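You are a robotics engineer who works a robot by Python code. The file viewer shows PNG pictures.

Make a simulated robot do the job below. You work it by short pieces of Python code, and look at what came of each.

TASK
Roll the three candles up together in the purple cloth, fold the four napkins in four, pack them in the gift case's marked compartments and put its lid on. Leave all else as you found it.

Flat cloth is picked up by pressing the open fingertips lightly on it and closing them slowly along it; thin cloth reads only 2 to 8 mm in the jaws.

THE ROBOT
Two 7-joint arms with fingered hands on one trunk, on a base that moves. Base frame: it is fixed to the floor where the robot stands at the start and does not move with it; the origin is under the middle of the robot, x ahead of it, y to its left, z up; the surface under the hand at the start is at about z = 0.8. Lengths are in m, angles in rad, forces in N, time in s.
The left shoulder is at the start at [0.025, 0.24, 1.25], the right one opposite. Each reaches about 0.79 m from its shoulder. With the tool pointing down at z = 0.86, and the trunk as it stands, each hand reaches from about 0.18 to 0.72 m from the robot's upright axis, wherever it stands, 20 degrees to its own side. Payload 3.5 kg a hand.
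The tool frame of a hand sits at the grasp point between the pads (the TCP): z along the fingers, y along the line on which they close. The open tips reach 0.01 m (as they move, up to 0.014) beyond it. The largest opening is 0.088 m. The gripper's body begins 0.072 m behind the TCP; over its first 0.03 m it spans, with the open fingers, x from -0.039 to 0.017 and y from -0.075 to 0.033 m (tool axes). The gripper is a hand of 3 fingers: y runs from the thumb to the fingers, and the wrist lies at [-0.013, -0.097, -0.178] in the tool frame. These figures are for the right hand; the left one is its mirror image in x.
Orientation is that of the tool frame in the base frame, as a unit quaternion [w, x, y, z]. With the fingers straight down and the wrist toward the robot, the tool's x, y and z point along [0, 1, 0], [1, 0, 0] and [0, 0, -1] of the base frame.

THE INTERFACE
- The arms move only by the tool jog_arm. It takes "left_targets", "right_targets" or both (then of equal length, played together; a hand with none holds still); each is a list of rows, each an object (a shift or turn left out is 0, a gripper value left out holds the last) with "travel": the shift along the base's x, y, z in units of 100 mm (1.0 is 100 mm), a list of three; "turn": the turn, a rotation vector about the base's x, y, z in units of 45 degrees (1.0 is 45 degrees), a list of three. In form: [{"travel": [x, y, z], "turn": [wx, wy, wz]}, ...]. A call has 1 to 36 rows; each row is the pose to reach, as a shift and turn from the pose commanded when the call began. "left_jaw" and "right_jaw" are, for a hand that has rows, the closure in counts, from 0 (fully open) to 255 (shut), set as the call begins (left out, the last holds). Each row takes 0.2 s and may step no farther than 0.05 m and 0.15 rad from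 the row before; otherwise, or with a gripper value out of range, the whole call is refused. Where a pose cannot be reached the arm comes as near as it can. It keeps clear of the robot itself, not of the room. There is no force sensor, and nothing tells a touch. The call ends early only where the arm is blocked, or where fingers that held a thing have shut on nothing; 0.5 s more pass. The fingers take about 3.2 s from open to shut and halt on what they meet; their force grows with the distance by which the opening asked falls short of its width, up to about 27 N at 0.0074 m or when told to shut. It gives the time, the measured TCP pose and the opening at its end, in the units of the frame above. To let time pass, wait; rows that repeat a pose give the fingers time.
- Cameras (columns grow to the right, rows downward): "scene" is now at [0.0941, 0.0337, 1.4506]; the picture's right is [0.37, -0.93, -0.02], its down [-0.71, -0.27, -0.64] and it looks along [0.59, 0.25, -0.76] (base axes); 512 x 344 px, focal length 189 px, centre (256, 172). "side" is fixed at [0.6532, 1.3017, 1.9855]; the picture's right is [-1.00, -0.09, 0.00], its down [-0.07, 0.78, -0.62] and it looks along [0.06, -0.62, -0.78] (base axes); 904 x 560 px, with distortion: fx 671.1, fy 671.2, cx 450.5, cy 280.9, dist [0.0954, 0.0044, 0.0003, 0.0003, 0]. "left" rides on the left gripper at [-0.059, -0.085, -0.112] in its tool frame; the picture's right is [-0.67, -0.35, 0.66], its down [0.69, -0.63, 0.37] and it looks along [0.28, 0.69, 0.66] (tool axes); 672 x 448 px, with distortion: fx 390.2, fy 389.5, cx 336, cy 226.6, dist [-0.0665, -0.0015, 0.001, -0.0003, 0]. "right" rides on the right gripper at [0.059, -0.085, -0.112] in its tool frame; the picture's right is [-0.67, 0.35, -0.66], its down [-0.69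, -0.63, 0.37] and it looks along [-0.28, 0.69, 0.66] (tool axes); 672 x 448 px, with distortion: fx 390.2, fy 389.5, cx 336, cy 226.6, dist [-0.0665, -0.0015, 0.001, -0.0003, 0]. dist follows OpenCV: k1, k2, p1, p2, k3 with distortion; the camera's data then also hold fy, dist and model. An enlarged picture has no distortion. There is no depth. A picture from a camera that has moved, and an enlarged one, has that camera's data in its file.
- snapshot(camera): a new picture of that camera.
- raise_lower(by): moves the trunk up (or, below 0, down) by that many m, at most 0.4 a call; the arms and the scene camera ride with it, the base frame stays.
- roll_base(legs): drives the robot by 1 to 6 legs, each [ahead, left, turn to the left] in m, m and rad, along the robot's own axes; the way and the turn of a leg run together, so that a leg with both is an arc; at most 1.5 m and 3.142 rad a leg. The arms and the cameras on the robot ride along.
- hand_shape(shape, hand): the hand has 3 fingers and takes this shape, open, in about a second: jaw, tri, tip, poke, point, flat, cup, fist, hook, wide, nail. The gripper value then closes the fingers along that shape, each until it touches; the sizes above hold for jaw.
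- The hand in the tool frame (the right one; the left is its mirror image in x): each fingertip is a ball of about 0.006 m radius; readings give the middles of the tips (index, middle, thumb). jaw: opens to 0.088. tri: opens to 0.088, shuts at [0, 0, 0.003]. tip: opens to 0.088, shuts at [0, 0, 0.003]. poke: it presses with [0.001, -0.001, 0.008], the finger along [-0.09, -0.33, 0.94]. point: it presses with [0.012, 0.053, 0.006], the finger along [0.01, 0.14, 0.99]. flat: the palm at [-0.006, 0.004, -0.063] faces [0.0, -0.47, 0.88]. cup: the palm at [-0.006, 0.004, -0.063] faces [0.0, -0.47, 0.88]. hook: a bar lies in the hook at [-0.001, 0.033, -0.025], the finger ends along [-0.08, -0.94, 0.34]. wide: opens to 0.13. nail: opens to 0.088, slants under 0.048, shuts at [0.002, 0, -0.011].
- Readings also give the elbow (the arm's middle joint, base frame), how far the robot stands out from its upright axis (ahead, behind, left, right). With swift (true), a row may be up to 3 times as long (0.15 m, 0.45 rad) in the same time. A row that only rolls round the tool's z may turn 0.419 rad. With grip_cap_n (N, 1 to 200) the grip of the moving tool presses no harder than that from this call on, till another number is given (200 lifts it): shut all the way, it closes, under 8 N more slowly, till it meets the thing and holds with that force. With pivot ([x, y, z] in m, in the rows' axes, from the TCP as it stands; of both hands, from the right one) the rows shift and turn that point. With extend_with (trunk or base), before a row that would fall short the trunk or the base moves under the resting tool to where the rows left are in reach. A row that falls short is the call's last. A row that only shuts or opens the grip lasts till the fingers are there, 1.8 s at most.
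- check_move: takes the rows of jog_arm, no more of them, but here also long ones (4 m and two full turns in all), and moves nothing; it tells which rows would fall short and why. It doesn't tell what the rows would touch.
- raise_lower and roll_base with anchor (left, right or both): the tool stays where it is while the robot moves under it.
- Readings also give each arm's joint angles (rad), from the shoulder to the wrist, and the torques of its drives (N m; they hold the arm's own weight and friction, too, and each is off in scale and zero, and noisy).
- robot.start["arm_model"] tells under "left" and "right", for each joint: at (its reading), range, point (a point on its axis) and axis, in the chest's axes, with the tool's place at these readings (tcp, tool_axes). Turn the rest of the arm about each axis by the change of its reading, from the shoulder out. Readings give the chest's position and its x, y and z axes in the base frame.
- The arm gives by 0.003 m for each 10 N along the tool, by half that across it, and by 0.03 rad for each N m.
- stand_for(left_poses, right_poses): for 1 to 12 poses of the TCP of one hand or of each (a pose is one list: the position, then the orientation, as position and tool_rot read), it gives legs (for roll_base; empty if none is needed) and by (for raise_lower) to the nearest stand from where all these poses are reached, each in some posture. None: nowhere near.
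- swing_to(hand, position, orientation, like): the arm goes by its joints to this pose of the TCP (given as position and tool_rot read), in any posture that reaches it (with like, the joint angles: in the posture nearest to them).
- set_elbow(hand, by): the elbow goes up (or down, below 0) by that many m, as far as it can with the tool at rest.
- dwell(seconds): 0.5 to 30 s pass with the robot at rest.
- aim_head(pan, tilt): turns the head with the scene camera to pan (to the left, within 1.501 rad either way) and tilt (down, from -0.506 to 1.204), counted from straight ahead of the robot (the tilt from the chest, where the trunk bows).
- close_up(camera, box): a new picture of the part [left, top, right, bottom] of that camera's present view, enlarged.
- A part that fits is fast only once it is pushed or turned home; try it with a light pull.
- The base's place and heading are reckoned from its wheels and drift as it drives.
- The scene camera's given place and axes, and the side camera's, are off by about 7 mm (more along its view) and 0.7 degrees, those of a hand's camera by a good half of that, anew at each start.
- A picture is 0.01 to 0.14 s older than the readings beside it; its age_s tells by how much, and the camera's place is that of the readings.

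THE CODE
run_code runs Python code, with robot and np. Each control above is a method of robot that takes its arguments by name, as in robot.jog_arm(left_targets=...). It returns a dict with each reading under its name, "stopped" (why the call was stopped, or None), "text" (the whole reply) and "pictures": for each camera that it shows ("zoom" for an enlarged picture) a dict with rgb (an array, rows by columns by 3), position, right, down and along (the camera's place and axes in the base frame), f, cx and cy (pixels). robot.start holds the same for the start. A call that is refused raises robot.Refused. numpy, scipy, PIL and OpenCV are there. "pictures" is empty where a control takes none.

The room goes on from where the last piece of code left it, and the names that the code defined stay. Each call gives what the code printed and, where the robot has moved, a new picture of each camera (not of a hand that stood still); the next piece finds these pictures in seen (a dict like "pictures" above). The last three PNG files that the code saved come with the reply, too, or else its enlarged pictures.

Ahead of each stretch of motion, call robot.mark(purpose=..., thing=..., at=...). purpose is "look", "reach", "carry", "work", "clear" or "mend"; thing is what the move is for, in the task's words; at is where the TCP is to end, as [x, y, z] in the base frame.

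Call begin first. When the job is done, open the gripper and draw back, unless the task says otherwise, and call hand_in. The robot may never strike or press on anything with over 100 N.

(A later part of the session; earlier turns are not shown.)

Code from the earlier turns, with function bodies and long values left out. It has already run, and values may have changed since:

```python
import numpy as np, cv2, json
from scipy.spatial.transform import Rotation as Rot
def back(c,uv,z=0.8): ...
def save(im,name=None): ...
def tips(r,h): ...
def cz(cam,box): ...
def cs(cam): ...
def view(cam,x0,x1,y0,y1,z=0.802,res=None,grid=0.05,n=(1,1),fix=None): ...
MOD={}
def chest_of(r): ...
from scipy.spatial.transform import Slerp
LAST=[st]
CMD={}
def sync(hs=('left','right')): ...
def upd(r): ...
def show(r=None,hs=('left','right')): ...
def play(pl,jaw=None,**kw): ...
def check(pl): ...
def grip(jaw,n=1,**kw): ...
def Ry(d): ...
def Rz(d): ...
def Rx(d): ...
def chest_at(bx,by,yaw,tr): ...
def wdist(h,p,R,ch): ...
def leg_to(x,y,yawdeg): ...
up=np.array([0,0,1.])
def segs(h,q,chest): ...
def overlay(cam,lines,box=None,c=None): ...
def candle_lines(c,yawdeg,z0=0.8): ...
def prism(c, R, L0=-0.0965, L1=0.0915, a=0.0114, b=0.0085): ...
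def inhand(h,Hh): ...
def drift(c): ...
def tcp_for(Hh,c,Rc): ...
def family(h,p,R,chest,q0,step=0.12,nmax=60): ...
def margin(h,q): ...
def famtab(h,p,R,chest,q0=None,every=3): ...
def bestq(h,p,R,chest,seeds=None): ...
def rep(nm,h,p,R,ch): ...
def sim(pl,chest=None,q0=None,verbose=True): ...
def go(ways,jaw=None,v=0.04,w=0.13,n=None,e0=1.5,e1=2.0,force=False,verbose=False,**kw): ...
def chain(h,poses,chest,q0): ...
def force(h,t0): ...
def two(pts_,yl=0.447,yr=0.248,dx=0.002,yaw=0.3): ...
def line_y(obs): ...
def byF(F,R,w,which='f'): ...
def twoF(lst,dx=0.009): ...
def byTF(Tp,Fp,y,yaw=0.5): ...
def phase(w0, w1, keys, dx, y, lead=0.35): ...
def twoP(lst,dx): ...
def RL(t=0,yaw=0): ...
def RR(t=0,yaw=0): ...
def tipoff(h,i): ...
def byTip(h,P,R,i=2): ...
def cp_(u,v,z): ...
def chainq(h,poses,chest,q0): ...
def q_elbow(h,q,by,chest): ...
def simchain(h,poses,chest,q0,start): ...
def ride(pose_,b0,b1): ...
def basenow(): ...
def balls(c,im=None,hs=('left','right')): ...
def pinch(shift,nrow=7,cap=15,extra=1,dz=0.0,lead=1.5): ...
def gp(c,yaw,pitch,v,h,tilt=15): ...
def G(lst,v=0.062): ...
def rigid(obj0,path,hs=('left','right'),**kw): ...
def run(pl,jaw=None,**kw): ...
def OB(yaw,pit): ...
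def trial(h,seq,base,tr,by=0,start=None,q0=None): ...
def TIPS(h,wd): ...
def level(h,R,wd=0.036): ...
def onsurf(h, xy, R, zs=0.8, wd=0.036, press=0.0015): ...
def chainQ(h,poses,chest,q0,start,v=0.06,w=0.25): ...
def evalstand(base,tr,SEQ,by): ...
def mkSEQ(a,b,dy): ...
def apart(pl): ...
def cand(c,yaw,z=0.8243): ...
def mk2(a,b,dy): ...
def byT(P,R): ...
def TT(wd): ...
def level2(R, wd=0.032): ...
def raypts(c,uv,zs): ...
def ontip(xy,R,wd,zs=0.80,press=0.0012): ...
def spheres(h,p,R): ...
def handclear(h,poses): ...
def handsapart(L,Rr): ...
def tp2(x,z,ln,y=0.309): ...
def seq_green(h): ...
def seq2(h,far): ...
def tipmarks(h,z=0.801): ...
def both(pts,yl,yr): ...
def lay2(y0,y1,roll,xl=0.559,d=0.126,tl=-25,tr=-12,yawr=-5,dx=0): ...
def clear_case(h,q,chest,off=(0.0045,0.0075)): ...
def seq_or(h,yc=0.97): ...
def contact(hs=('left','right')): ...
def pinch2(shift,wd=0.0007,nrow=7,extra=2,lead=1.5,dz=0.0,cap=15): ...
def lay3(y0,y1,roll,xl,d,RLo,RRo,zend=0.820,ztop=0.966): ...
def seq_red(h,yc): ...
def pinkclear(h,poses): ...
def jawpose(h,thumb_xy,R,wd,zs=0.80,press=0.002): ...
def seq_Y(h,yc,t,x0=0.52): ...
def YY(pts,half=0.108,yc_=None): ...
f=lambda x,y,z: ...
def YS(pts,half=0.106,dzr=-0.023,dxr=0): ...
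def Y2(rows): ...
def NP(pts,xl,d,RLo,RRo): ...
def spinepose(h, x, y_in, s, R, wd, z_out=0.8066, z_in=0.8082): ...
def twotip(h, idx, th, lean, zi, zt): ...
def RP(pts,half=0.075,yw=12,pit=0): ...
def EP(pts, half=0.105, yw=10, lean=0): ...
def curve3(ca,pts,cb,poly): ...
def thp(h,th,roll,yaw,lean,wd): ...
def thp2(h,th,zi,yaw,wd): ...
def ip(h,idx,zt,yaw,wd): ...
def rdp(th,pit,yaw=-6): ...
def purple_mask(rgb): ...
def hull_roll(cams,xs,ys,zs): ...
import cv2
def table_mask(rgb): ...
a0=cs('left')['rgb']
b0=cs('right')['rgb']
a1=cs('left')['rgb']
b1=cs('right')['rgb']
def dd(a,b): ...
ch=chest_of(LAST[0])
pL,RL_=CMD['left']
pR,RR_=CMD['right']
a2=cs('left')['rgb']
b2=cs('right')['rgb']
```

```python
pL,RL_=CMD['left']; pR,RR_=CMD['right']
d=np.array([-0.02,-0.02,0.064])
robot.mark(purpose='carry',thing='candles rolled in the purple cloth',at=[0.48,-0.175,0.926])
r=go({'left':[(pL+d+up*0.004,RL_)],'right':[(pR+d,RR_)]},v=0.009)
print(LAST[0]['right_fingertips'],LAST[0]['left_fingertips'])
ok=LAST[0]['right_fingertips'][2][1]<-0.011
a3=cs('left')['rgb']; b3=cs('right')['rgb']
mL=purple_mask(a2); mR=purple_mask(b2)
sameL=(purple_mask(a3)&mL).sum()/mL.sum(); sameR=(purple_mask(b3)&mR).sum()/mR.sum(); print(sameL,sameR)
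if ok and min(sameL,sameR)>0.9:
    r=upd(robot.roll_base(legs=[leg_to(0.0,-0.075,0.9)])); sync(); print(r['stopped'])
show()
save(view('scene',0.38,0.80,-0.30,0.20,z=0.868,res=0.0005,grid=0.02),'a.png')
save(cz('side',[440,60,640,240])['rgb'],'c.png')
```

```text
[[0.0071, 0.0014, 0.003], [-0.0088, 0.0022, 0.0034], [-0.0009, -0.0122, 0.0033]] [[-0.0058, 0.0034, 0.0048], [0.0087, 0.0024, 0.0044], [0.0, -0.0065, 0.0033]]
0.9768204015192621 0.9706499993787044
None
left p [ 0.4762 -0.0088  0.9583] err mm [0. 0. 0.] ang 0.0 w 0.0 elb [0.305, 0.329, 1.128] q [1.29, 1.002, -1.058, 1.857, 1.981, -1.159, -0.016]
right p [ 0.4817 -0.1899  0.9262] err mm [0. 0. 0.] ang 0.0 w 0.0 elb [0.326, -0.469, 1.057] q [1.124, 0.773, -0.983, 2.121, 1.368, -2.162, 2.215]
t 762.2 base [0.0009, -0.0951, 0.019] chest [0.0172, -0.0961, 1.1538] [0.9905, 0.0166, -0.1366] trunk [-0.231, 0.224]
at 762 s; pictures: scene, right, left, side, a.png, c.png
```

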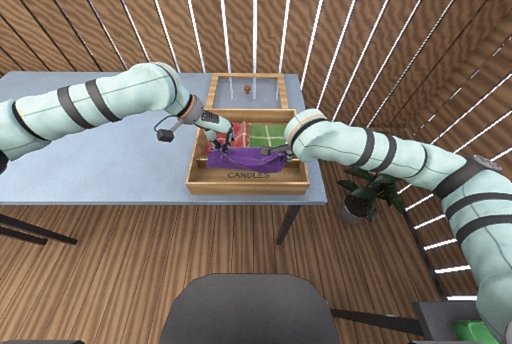

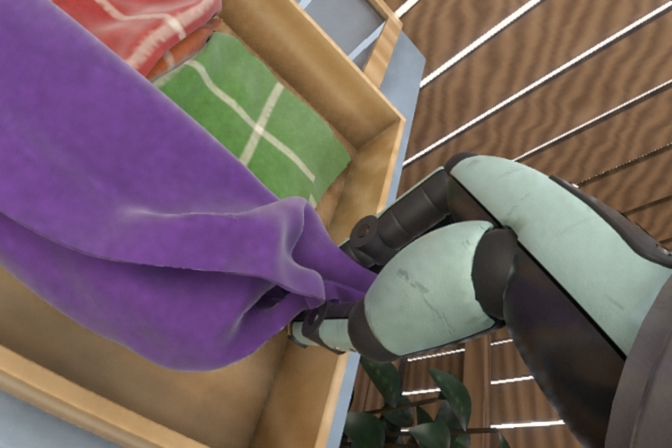

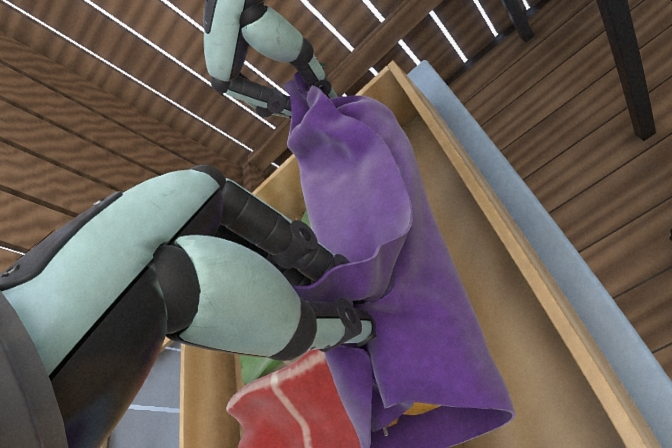

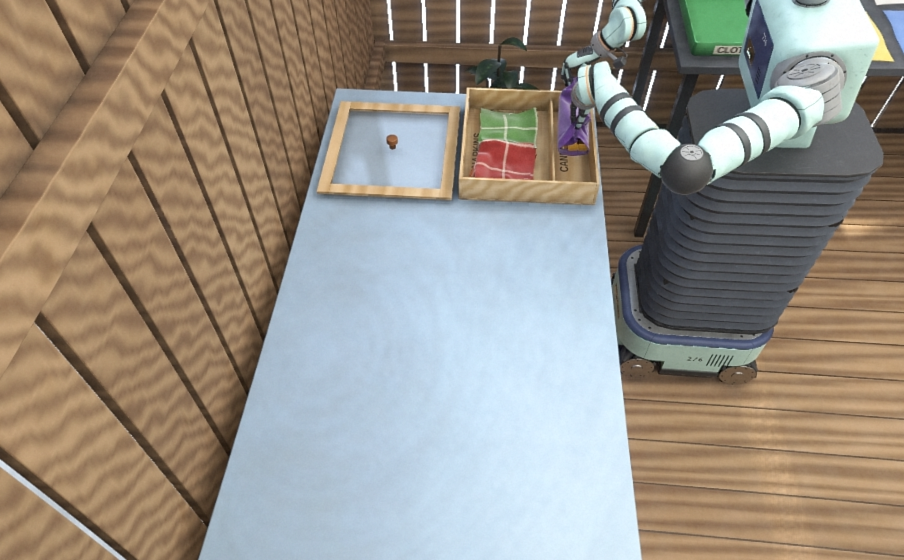

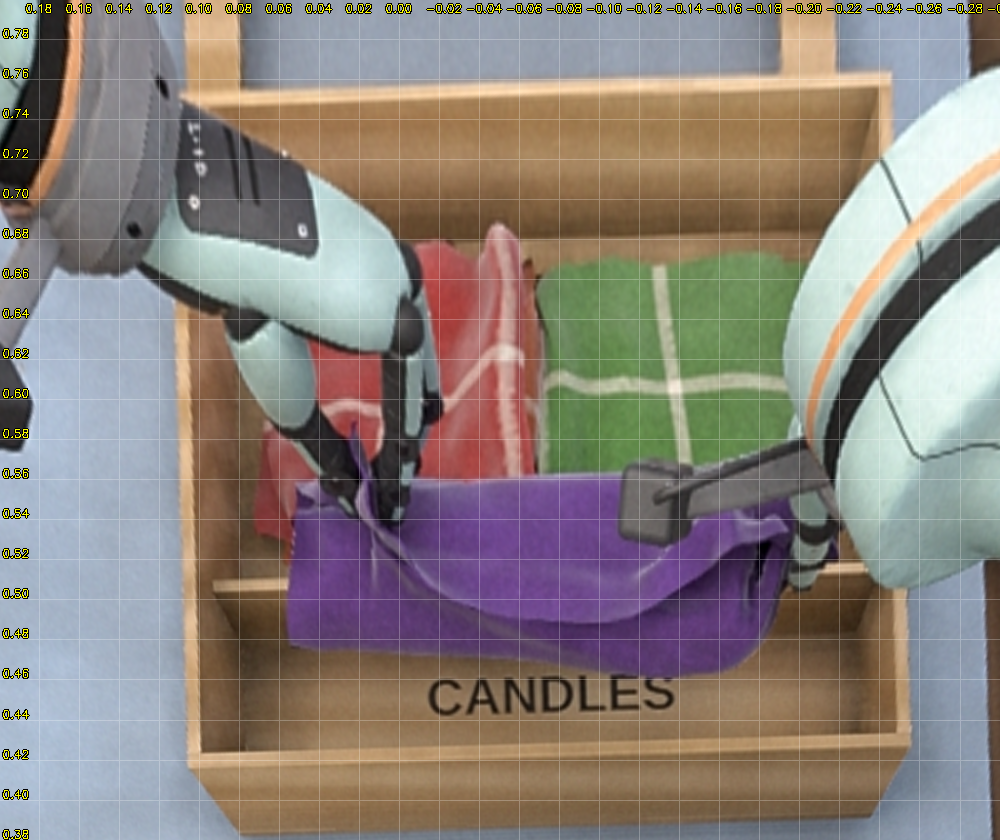

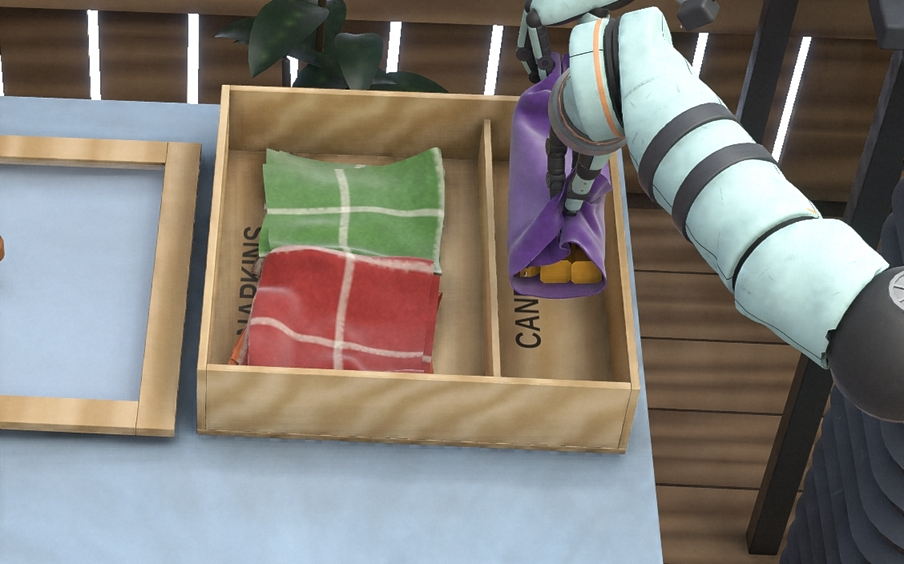

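```python
cS=cz('side',[535,70,615,210]); save(cS['rgb'],'a.png')
print(cS['rgb'].shape)
cS2=cz('side',[540,125,604,195]); save(cS2['rgb'],'b.png')
cS3=cz('side',[540,65,604,125]); save(cS3['rgb'],'c.png')
```

```text
(564, 904, 3)
at 762 s; pictures: a.png, b.png, c.png
```

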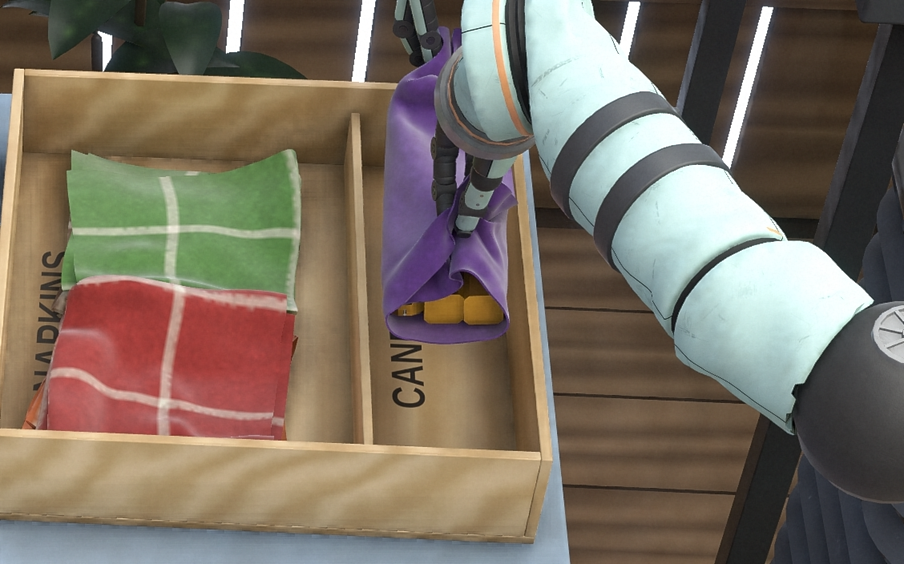

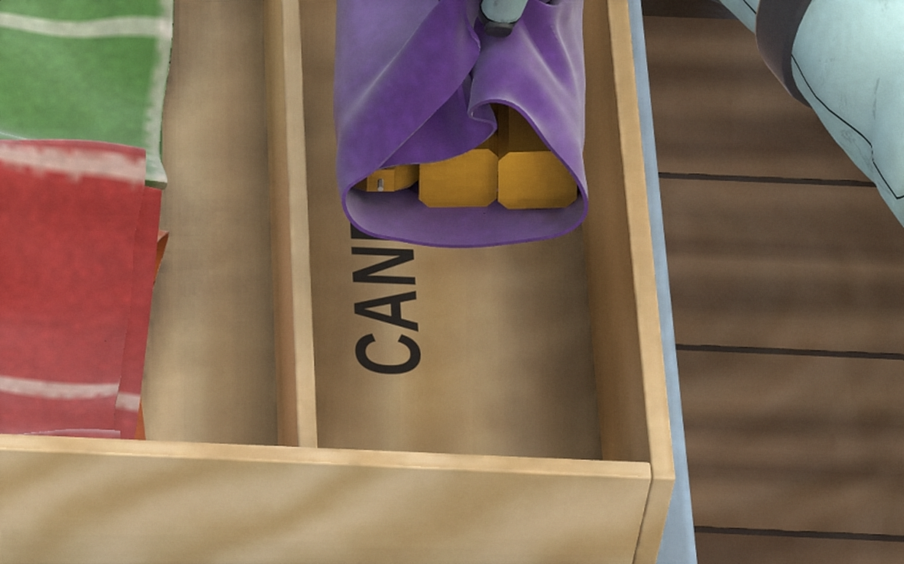

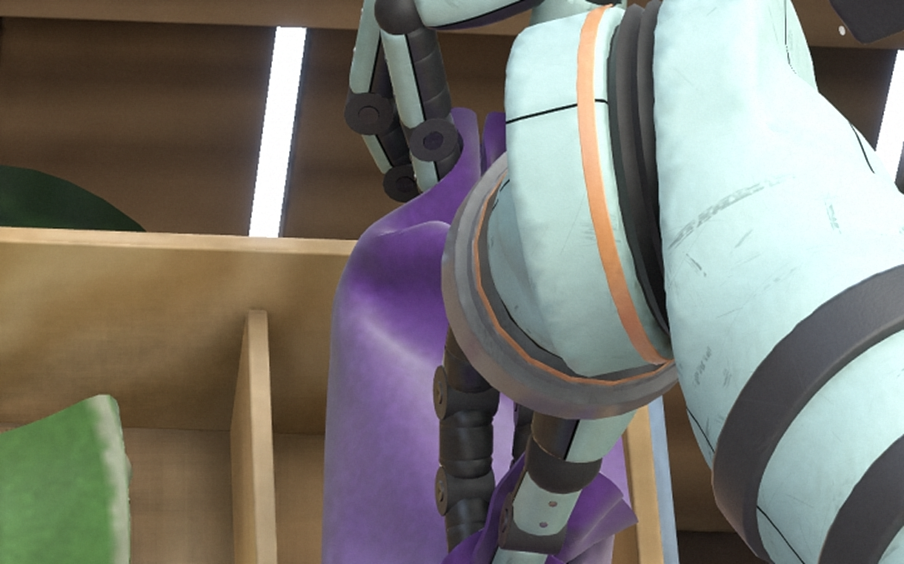

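```python
for nm,c,uv,z in [('roll far L',cS2,(342,200),0.906),('roll near L',cS2,(588,205),0.906),('roll far mid',cS2,(335,60),0.91),('roll end',cS2,(470,247),0.895),
 ('div nearface L',cS2,(316,440),0.846),('div nearface mid',cS2,(300,5),0.846),('wall in L',cS2,(650,463),0.868),('wall in mid',cS2,(609,5),0.868),
 ('div nearface R',cS3,(267,311),0.846),('roll far R',cS3,(335,300),0.91),('roll far R2',cS3,(326,450),0.91),('wall in R',cS3,(628,440),0.868),('thumb L',cS2,(498,28),0.953)]:
    print(nm,np.round(back(c,uv,z),4))
print(tips(LAST[0],'left'))
cA=cz('scene',[180,130,320,205]); cB=cz('side',[535,70,615,210]); cC=cs('left'); cD=cs('right')
save(cA['rgb'],'a.png')
```

```text
roll far L [[0.5113 0.0316 0.906 ]]
roll near L [[0.4381 0.0276 0.906 ]]
roll far mid [[ 0.5133 -0.0286  0.91  ]]
roll end [[0.4719 0.0367 0.895 ]]
div nearface L [[0.5123 0.0716 0.846 ]]
div nearface mid [[ 0.5159 -0.1356  0.846 ]]
wall in L [[0.4166 0.0971 0.868 ]]
wall in mid [[ 0.42  -0.116  0.868]]
div nearface R [[ 0.5184 -0.2513  0.846 ]]
roll far R [[ 0.5076 -0.1697  0.91  ]]
roll far R2 [[ 0.5108 -0.1038  0.91  ]]
wall in R [[ 0.4214 -0.1708  0.868 ]]
thumb L [[0.471  0.0064 0.953 ]]
[[ 0.4713 -0.0134  0.9535]
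 [ 0.4852 -0.0093  0.9539]
 [ 0.4749 -0.0025  0.955 ]]
at 762 s; pictures: a.png
```

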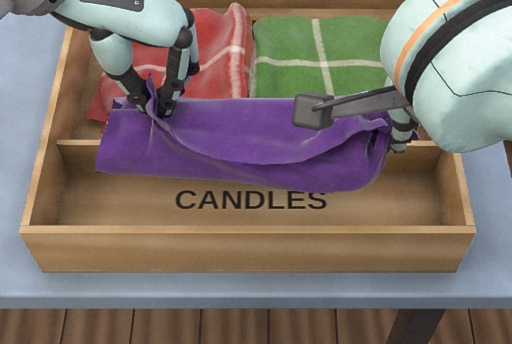

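```python
pL,RL_=CMD['left']; pR,RR_=CMD['right']
dL=np.array([-0.0075,0.008,0]); dR=np.array([-0.001,0.008,0])
robot.mark(purpose='carry',thing='candles rolled in the purple cloth',at=(pR+dR-up*0.088).tolist())
r=go({'left':[(pL+dL-up*0.018,RL_),(pL+dL-up*0.064,RL_)],'right':[(pR+dR-up*0.017,RR_),(pR+dR-up*0.061,RR_)]},v=0.008)
show()
cS=cz('side',[535,80,615,200]); save(cS['rgb'],'a.png')
save(view('scene',0.38,0.62,-0.28,0.14,z=0.85,res=0.0004,grid=0.02),'b.png')
```

```text
left p [0.4687 0.0006 0.8937] err mm [ 0.   1.4 -0.6] ang 0.2 w 0.0 elb [0.293, 0.334, 1.092] q [1.152, 0.977, -1.082, 1.85, 1.847, -1.066, -0.094]
right p [ 0.4808 -0.1812  0.8651] err mm [ 0.1  0.7 -0.1] ang 0.0 w 0.0 elb [0.312, -0.462, 1.021] q [1.021, 0.712, -1.059, 2.046, 1.134, -2.028, 2.145]
t 764.8 base [0.0009, -0.095, 0.019] chest [0.0173, -0.095, 1.1538] [0.9905, 0.0166, -0.1368] trunk [-0.231, 0.224]
at 765 s; pictures: scene, right, left, side, a.png, b.png
```

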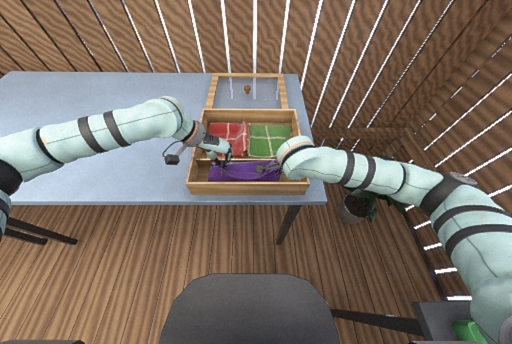

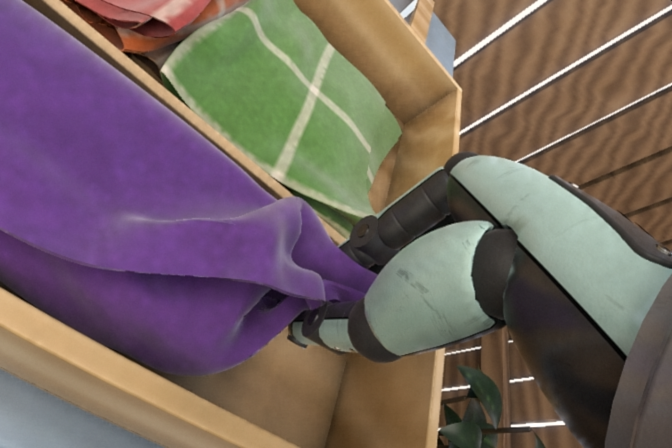

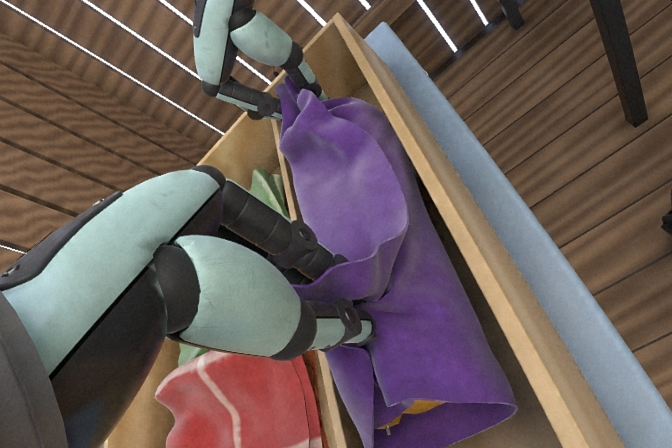

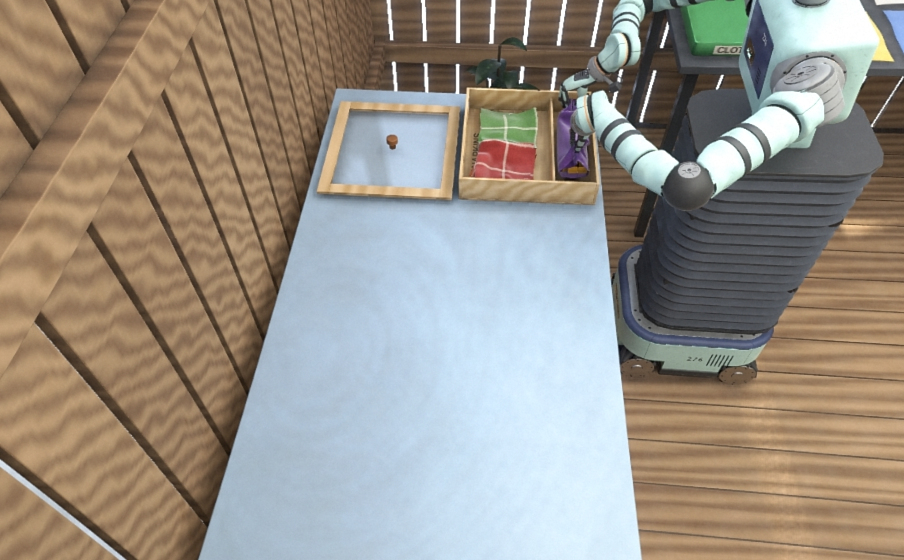

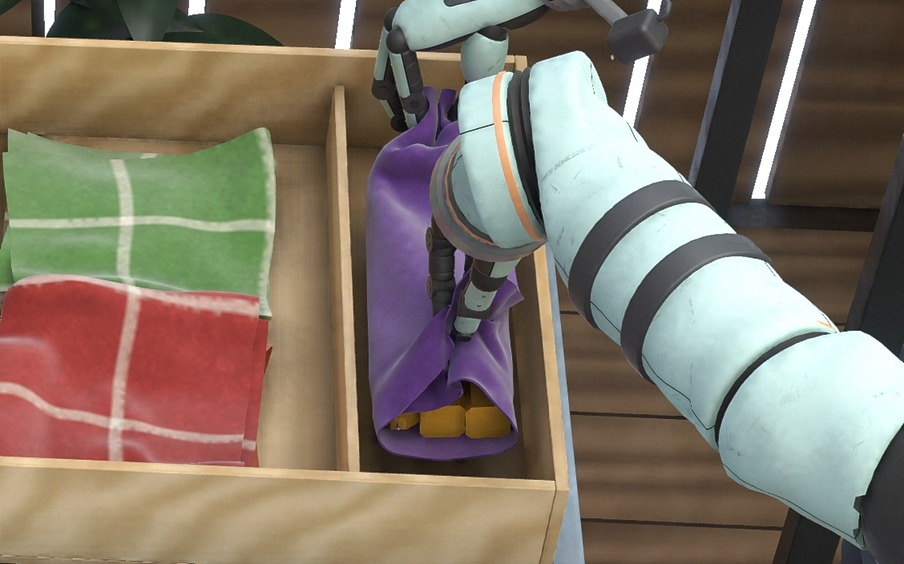

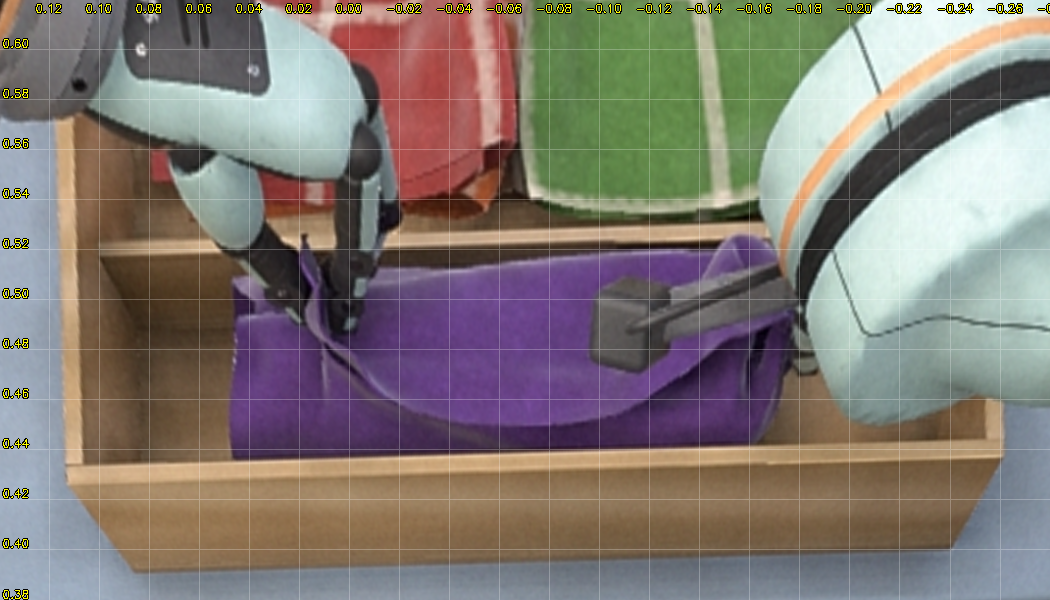

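```python
pL,RL_=CMD['left']; pR,RR_=CMD['right']
R2=Ry(12)@RR_
print('tool z after lean',R2[:,2])
tL=np.array([pL[0],pL[1],0.846]); tR=np.array([pR[0],pR[1]-0.003,0.826])
C,rr=spheres('right',tR,R2); print(np.c_[C,rr].round(3))
robot.mark(purpose='carry',thing='candles rolled in the purple cloth',at=tR.tolist())
r=go({'left':[(pL-up*0.03,RL_),(tL,RL_)],'right':[(pR-up*0.028,Ry(10)@RR_),(tR,R2)]},v=0.006,w=0.04)
show()
cS=cz('side',[535,80,615,200]); save(cS['rgb'],'a.png')
save(view('scene',0.38,0.62,-0.28,0.14,z=0.84,res=0.0004,grid=0.02),'b.png')
```

```text
tool z after lean [-0.1983 -0.0019 -0.9801]
[[ 0.493 -0.186  0.829  0.007]
 [ 0.47  -0.184  0.833  0.007]
 [ 0.518 -0.188  0.859  0.016]
 [ 0.455 -0.181  0.872  0.014]
 [ 0.487 -0.192  0.911  0.032]
 [ 0.448 -0.188  0.97   0.042]
 [ 0.42  -0.187  1.02   0.045]
 [ 0.426 -0.117  0.951  0.027]]
left p [ 0.4687 -0.0001  0.8458] err mm [ 0.   0.7 -0.2] ang 0.1 w 0.0 elb [0.288, 0.327, 1.063] q [1.068, 0.92, -1.105, 1.785, 1.761, -1.005, -0.166]
right p [ 0.4804 -0.1841  0.8266] err mm [-0.3  0.8  0.6] ang 0.4 w 0.0 elb [0.313, -0.454, 1.015] q [1.011, 0.679, -1.047, 1.874, 1.262, -1.93, 1.998]
t 767.6 base [0.0009, -0.095, 0.019] chest [0.0171, -0.095, 1.1538] [0.9905, 0.0166, -0.1365] trunk [-0.231, 0.224]
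at 768 s; pictures: scene, right, left, side, a.png, b.png
```

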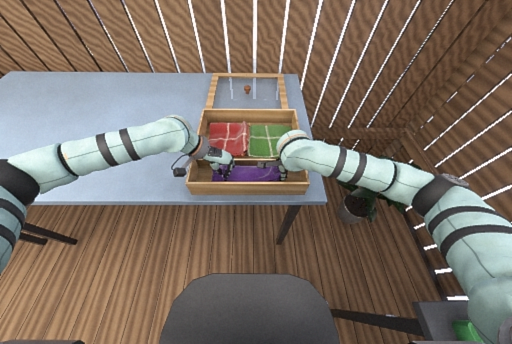

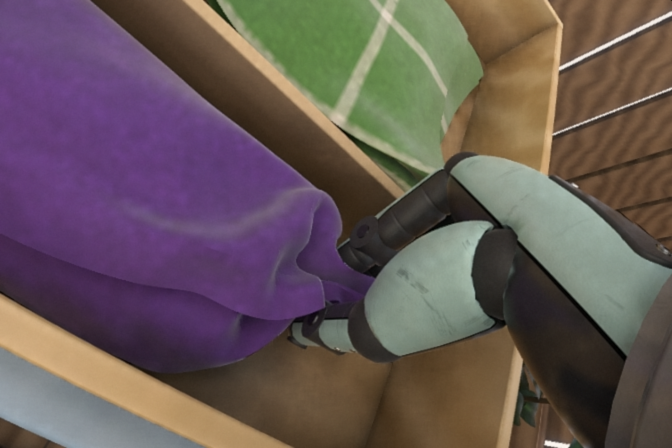

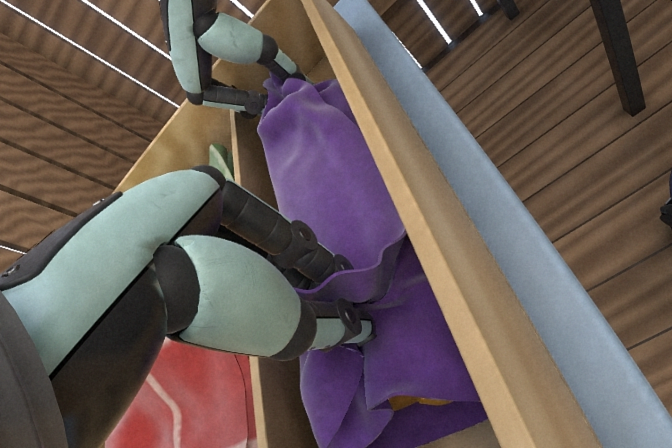

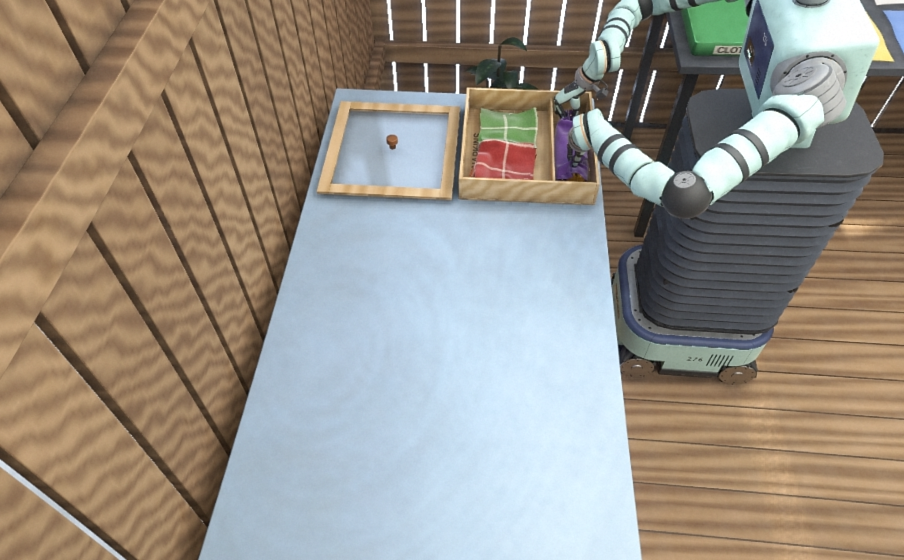

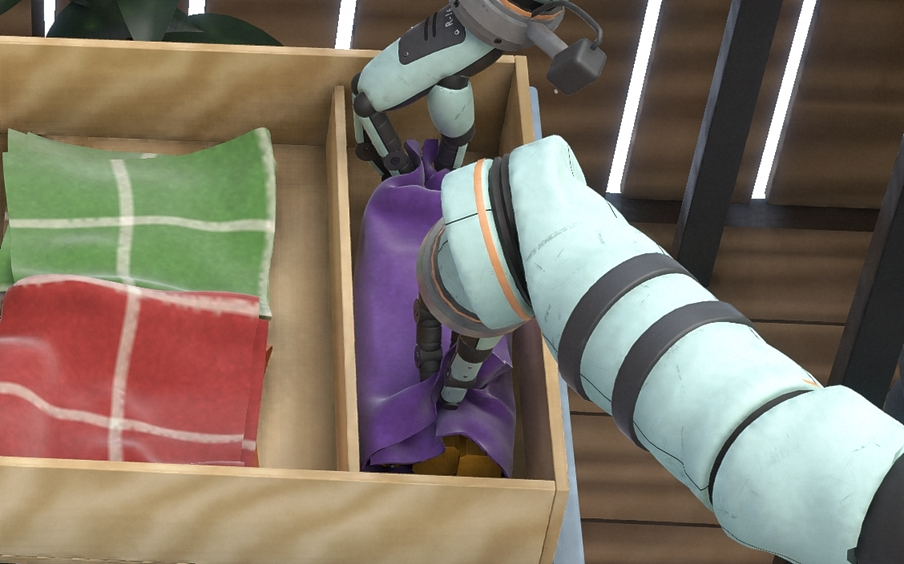

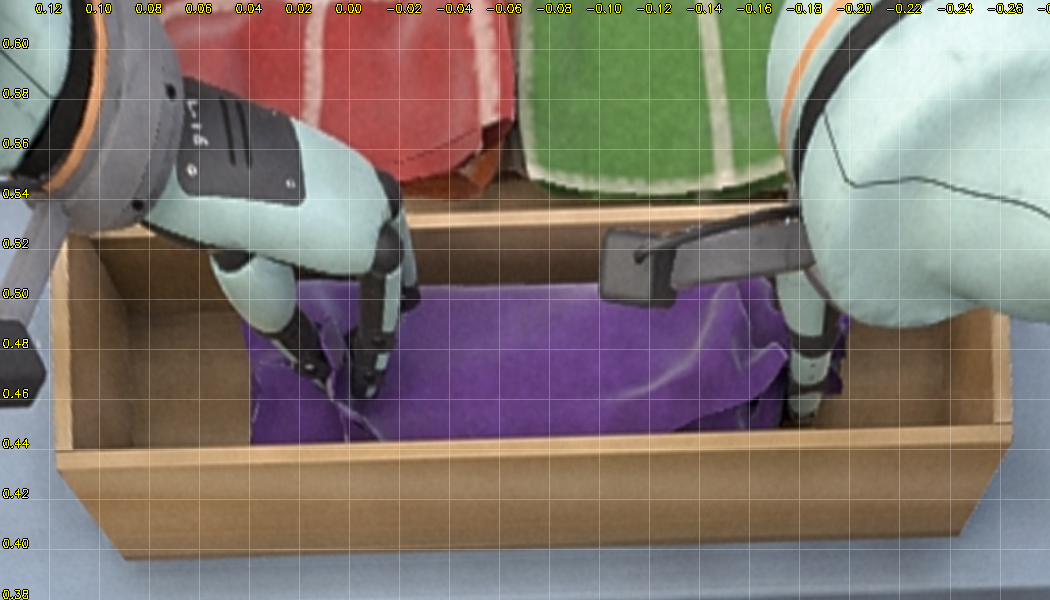

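```python
pL,RL_=CMD['left']; pR,R2=CMD['right']
R3=Ry(-5)@R2
robot.mark(purpose='clear',thing='candles rolled in the purple cloth',at=(pR+np.array([0,-0.025,0.08])).tolist())
n=10
def lerpR(Ra,Rb,f): return Slerp([0,1],Rot.from_matrix([Ra,Rb]))([f]).as_matrix()[0]
pl={'left':[(pL-up*0.002*min(1,(i+1)/2),RL_) for i in range(n)],
    'right':[(pR+np.array([-0.001,-0.004,0.002])*min(1,(i+1)/7),lerpR(R2,R3,min(1,(i+1)/6))) for i in range(n)]}
r=run(pl,{'left':0.045,'right':0.036})
show(); print(tips(LAST[0],'left'),tips(LAST[0],'right'))
cS=cz('side',[535,80,615,200]); save(cS['rgb'],'a.png')
save(view('scene',0.38,0.62,-0.28,0.14,z=0.84,res=0.0004,grid=0.02),'b.png')
```

```text
left OK rows 10 worst 0.0001 q [ 1.06  0.91 -1.11  1.77  1.76 -1.   -0.18] elbow [0.29  0.325 1.061] arm to case/table [0.153 0.221] limit 4 0.74 step 0.01
right OK rows 10 worst 0.0001 q [ 0.98  0.7  -1.06  1.93  1.15 -1.91  2.02] elbow [ 0.308 -0.462  1.009] arm to case/table [0.148 0.213] limit 4 0.59 step 0.02
arms apart 0.128
left p [0.4689 0.0002 0.844 ] err mm [0.2 1.  0. ] ang 0.1 w 0.0443 elb [0.288, 0.327, 1.062] q [1.066, 0.92, -1.105, 1.782, 1.759, -1.002, -0.171]
right p [ 0.4799 -0.1879  0.8278] err mm [ 0.2  1.  -0.2] ang 0.2 w 0.0252 elb [0.306, -0.4621, 1.011] q [0.983, 0.7, -1.059, 1.936, 1.159, -1.916, 2.023]
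t 770.1 base [0.0009, -0.095, 0.019] chest [0.0171, -0.095, 1.1538] [0.9905, 0.0166, -0.1365] trunk [-0.231, 0.224]
[[ 0.47   -0.0295  0.8411]
 [ 0.4846 -0.0256  0.841 ]
 [ 0.4636  0.0286  0.8408]] [[ 0.4953 -0.185   0.8229]
 [ 0.5    -0.1993  0.8226]
 [ 0.4662 -0.186   0.8279]]
at 770 s; pictures: scene, right, left, side, a.png, b.png
```

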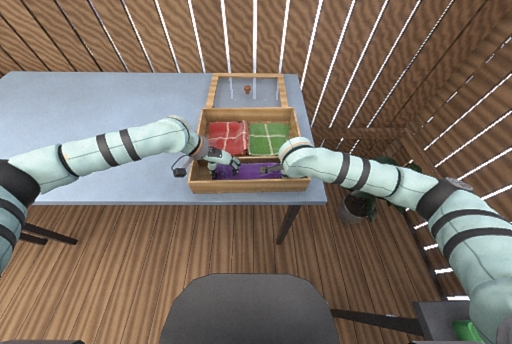

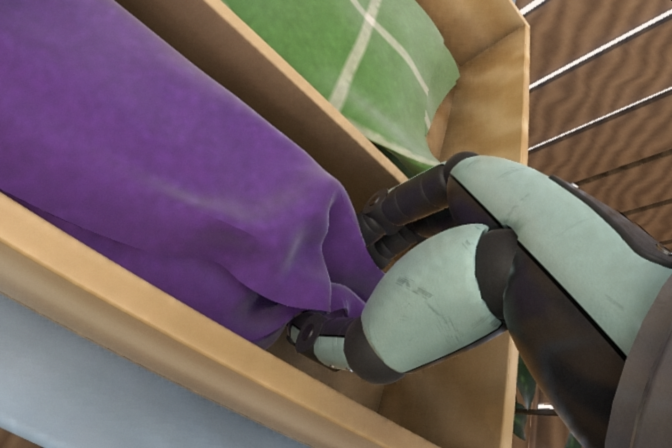

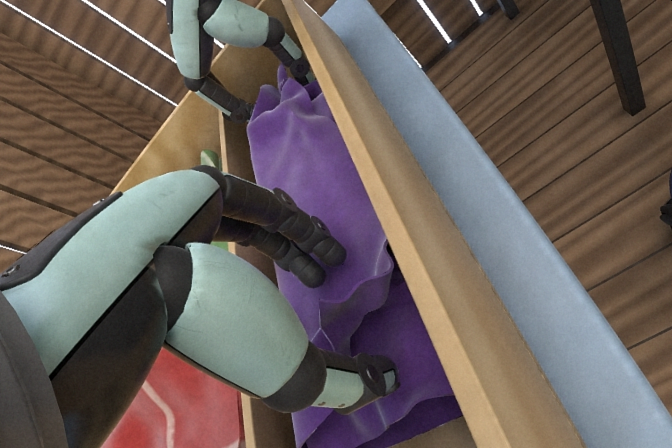

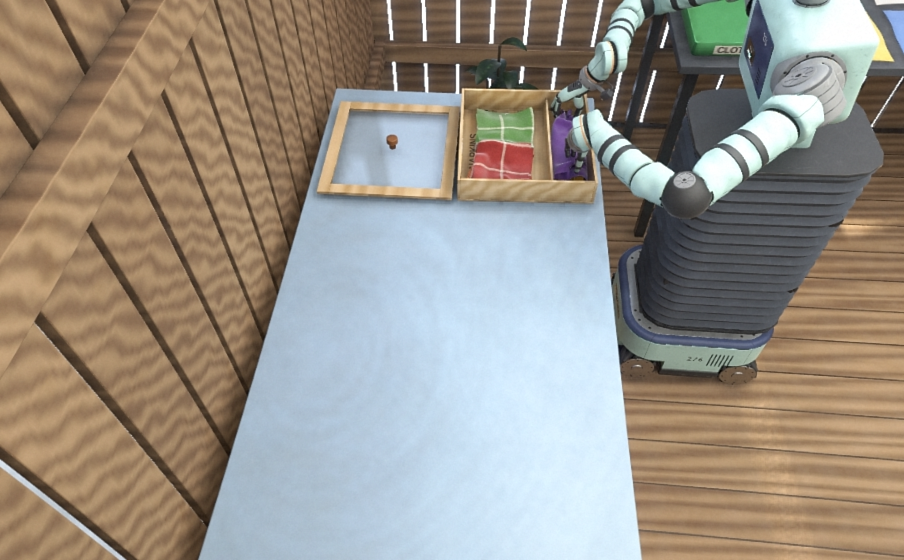

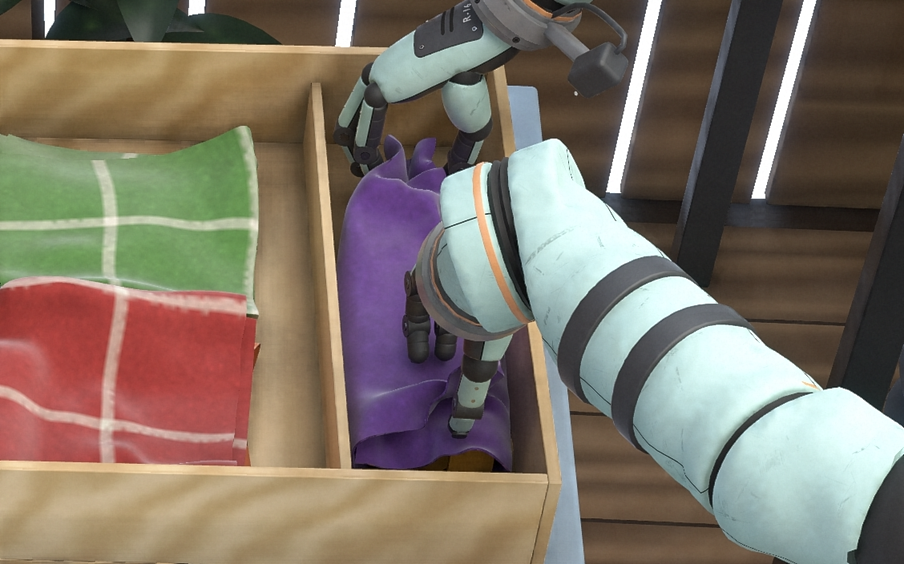

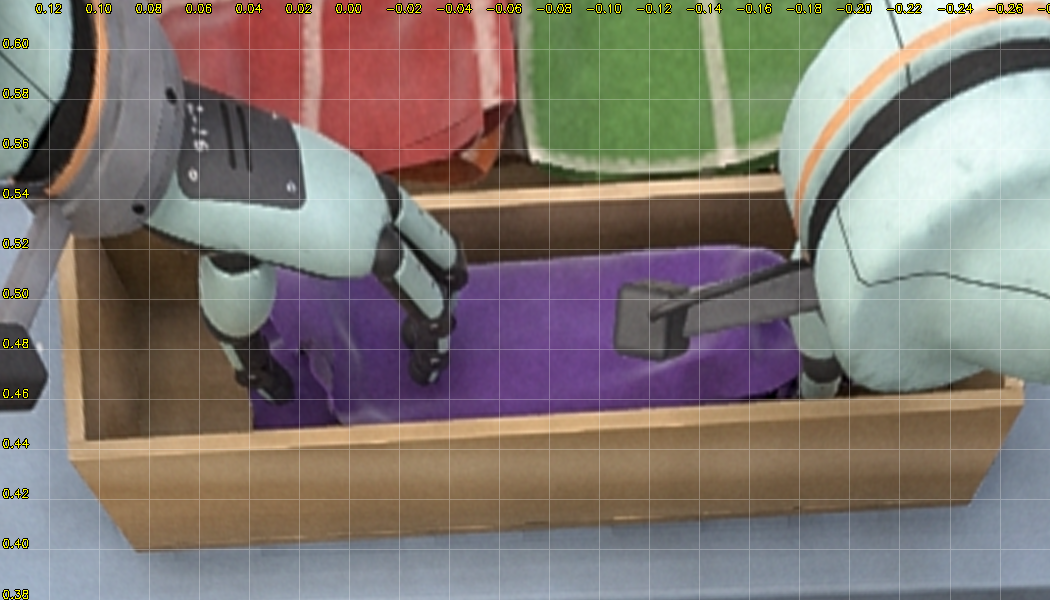

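```python
print(LAST[0]['right_fingertips'])
pL,RL_=CMD['left']; pR,R3=CMD['right']
robot.mark(purpose='clear',thing='candles rolled in the purple cloth',at=(pR+np.array([0,-0.02,0.085])).tolist())
r=grip({'right':0.018},n=2)
print(LAST[0]['right_grip_width'],LAST[0]['right_fingertips'])
r=go({'left':[(pL+np.array([0,0.004,0.03]),RL_),(pL+np.array([0,0.03,0.075]),RL_)],
      'right':[(pR+np.array([0.001,-0.014,0.012]),R3),(pR+np.array([0.002,-0.02,0.04]),R3),(pR+np.array([0.002,-0.03,0.085]),R3)]},v=0.012)
show()
cS=cz('side',[440,70,620,215]); save(cS['rgb'],'a.png')
save(view('scene',0.38,0.84,-0.30,0.16,z=0.868,res=0.0005,grid=0.02),'b.png')
```

```text
[[0.0046, 0.0155, 0.0031], [-0.0092, 0.0216, 0.0029], [0.0005, -0.0137, 0.0015]]
0.0166 [[0.0056, 0.0106, 0.0017], [-0.0089, 0.0153, 0.002], [0.0005, -0.0037, -0.0002]]
left p [0.4691 0.0299 0.9188] err mm [ 0.4  0.7 -0.2] ang 0.1 w 0.0443 elb [0.279, 0.354, 1.109] q [1.155, 1.073, -1.037, 1.88, 1.958, -1.107, -0.145]
right p [ 0.4821 -0.2182  0.9131] err mm [0.4 0.7 0.1] ang 0.2 w 0.0202 elb [0.315, -0.492, 1.065] q [1.101, 0.857, -0.955, 2.075, 1.452, -2.053, 2.077]
t 773.6 base [0.0009, -0.095, 0.019] chest [0.0171, -0.095, 1.1538] [0.9905, 0.0166, -0.1366] trunk [-0.231, 0.224]
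at 774 s; pictures: scene, right, left, side, a.png, b.png
```

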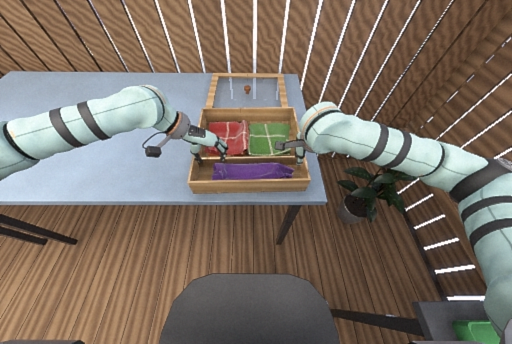

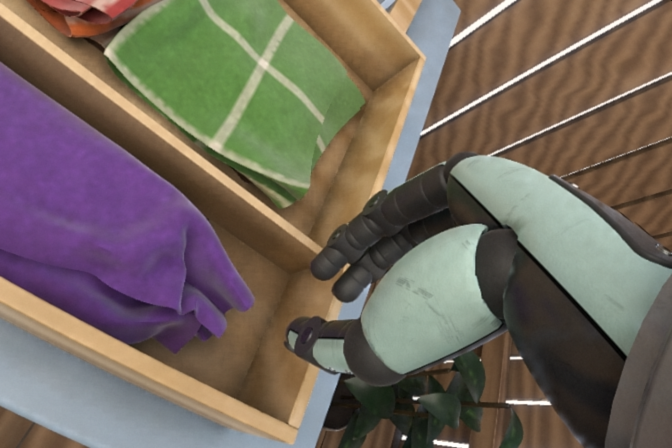

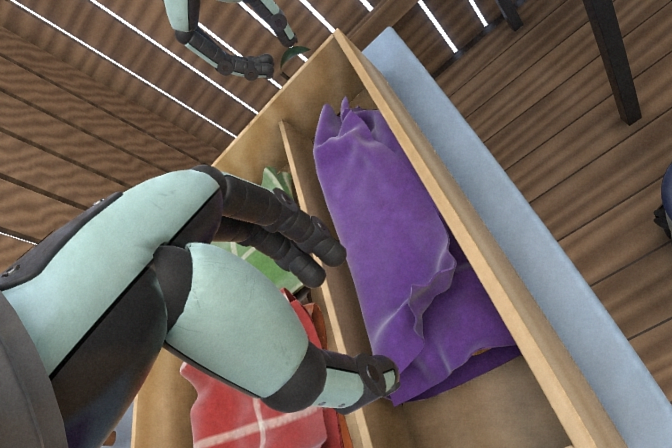

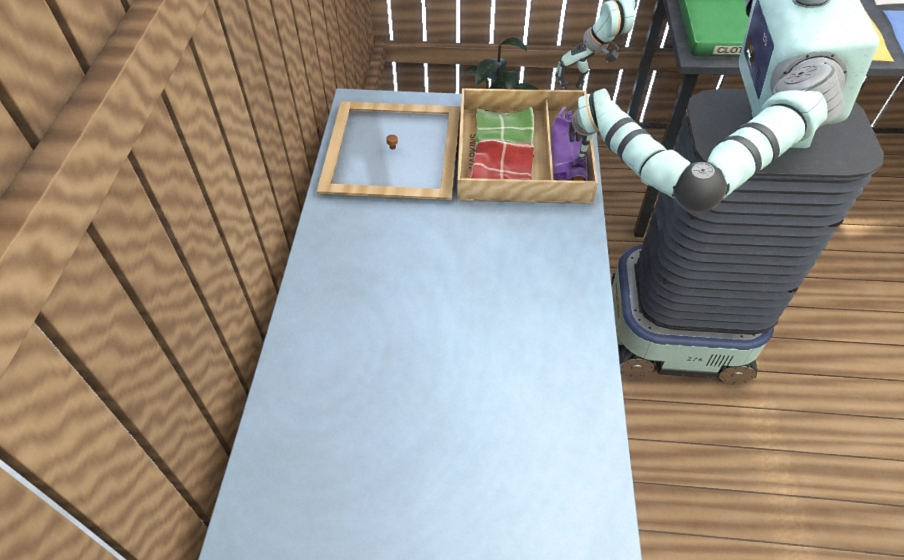

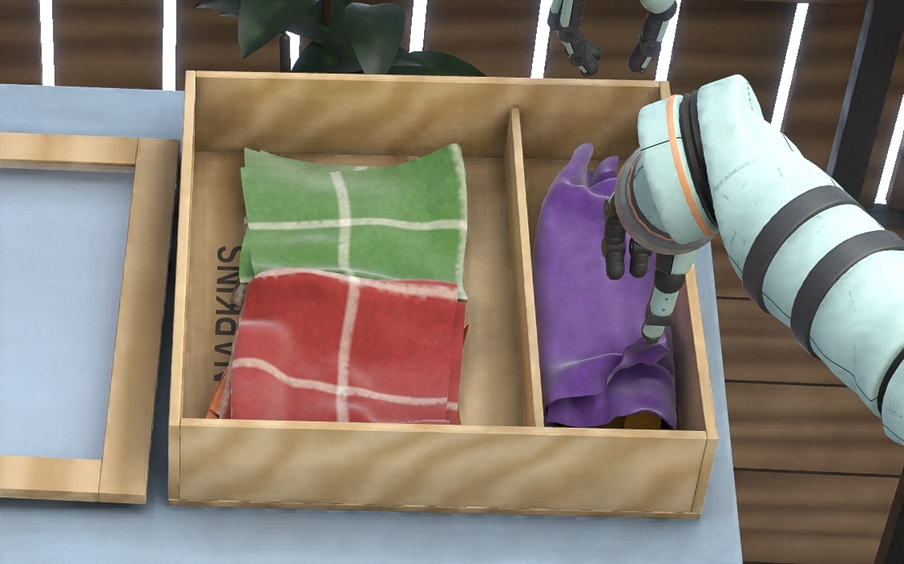

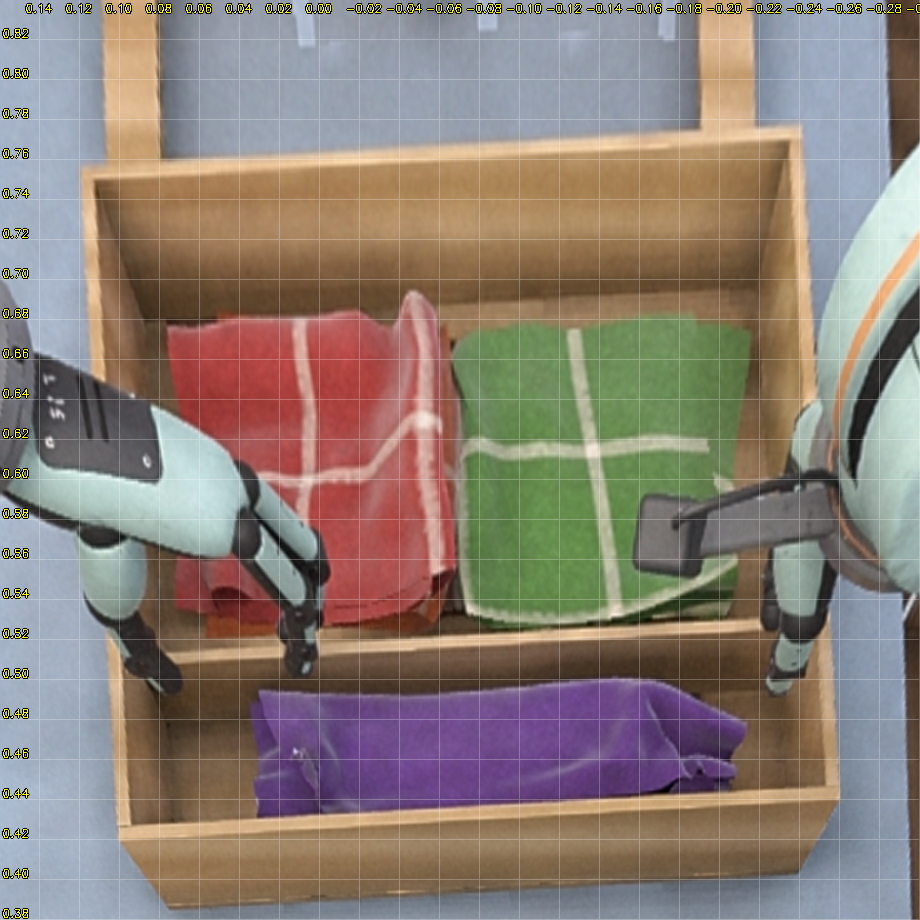

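```python
cL=cz('left',[290,80,560,420]); save(cL['rgb'],'a.png')
cS=cz('side',[465,100,595,185]); save(cS['rgb'],'b.png')
cA=cz('scene',[200,112,300,185]); save(cA['rgb'],'c.png')
```

```text
at 774 s; pictures: a.png, b.png, c.png
```

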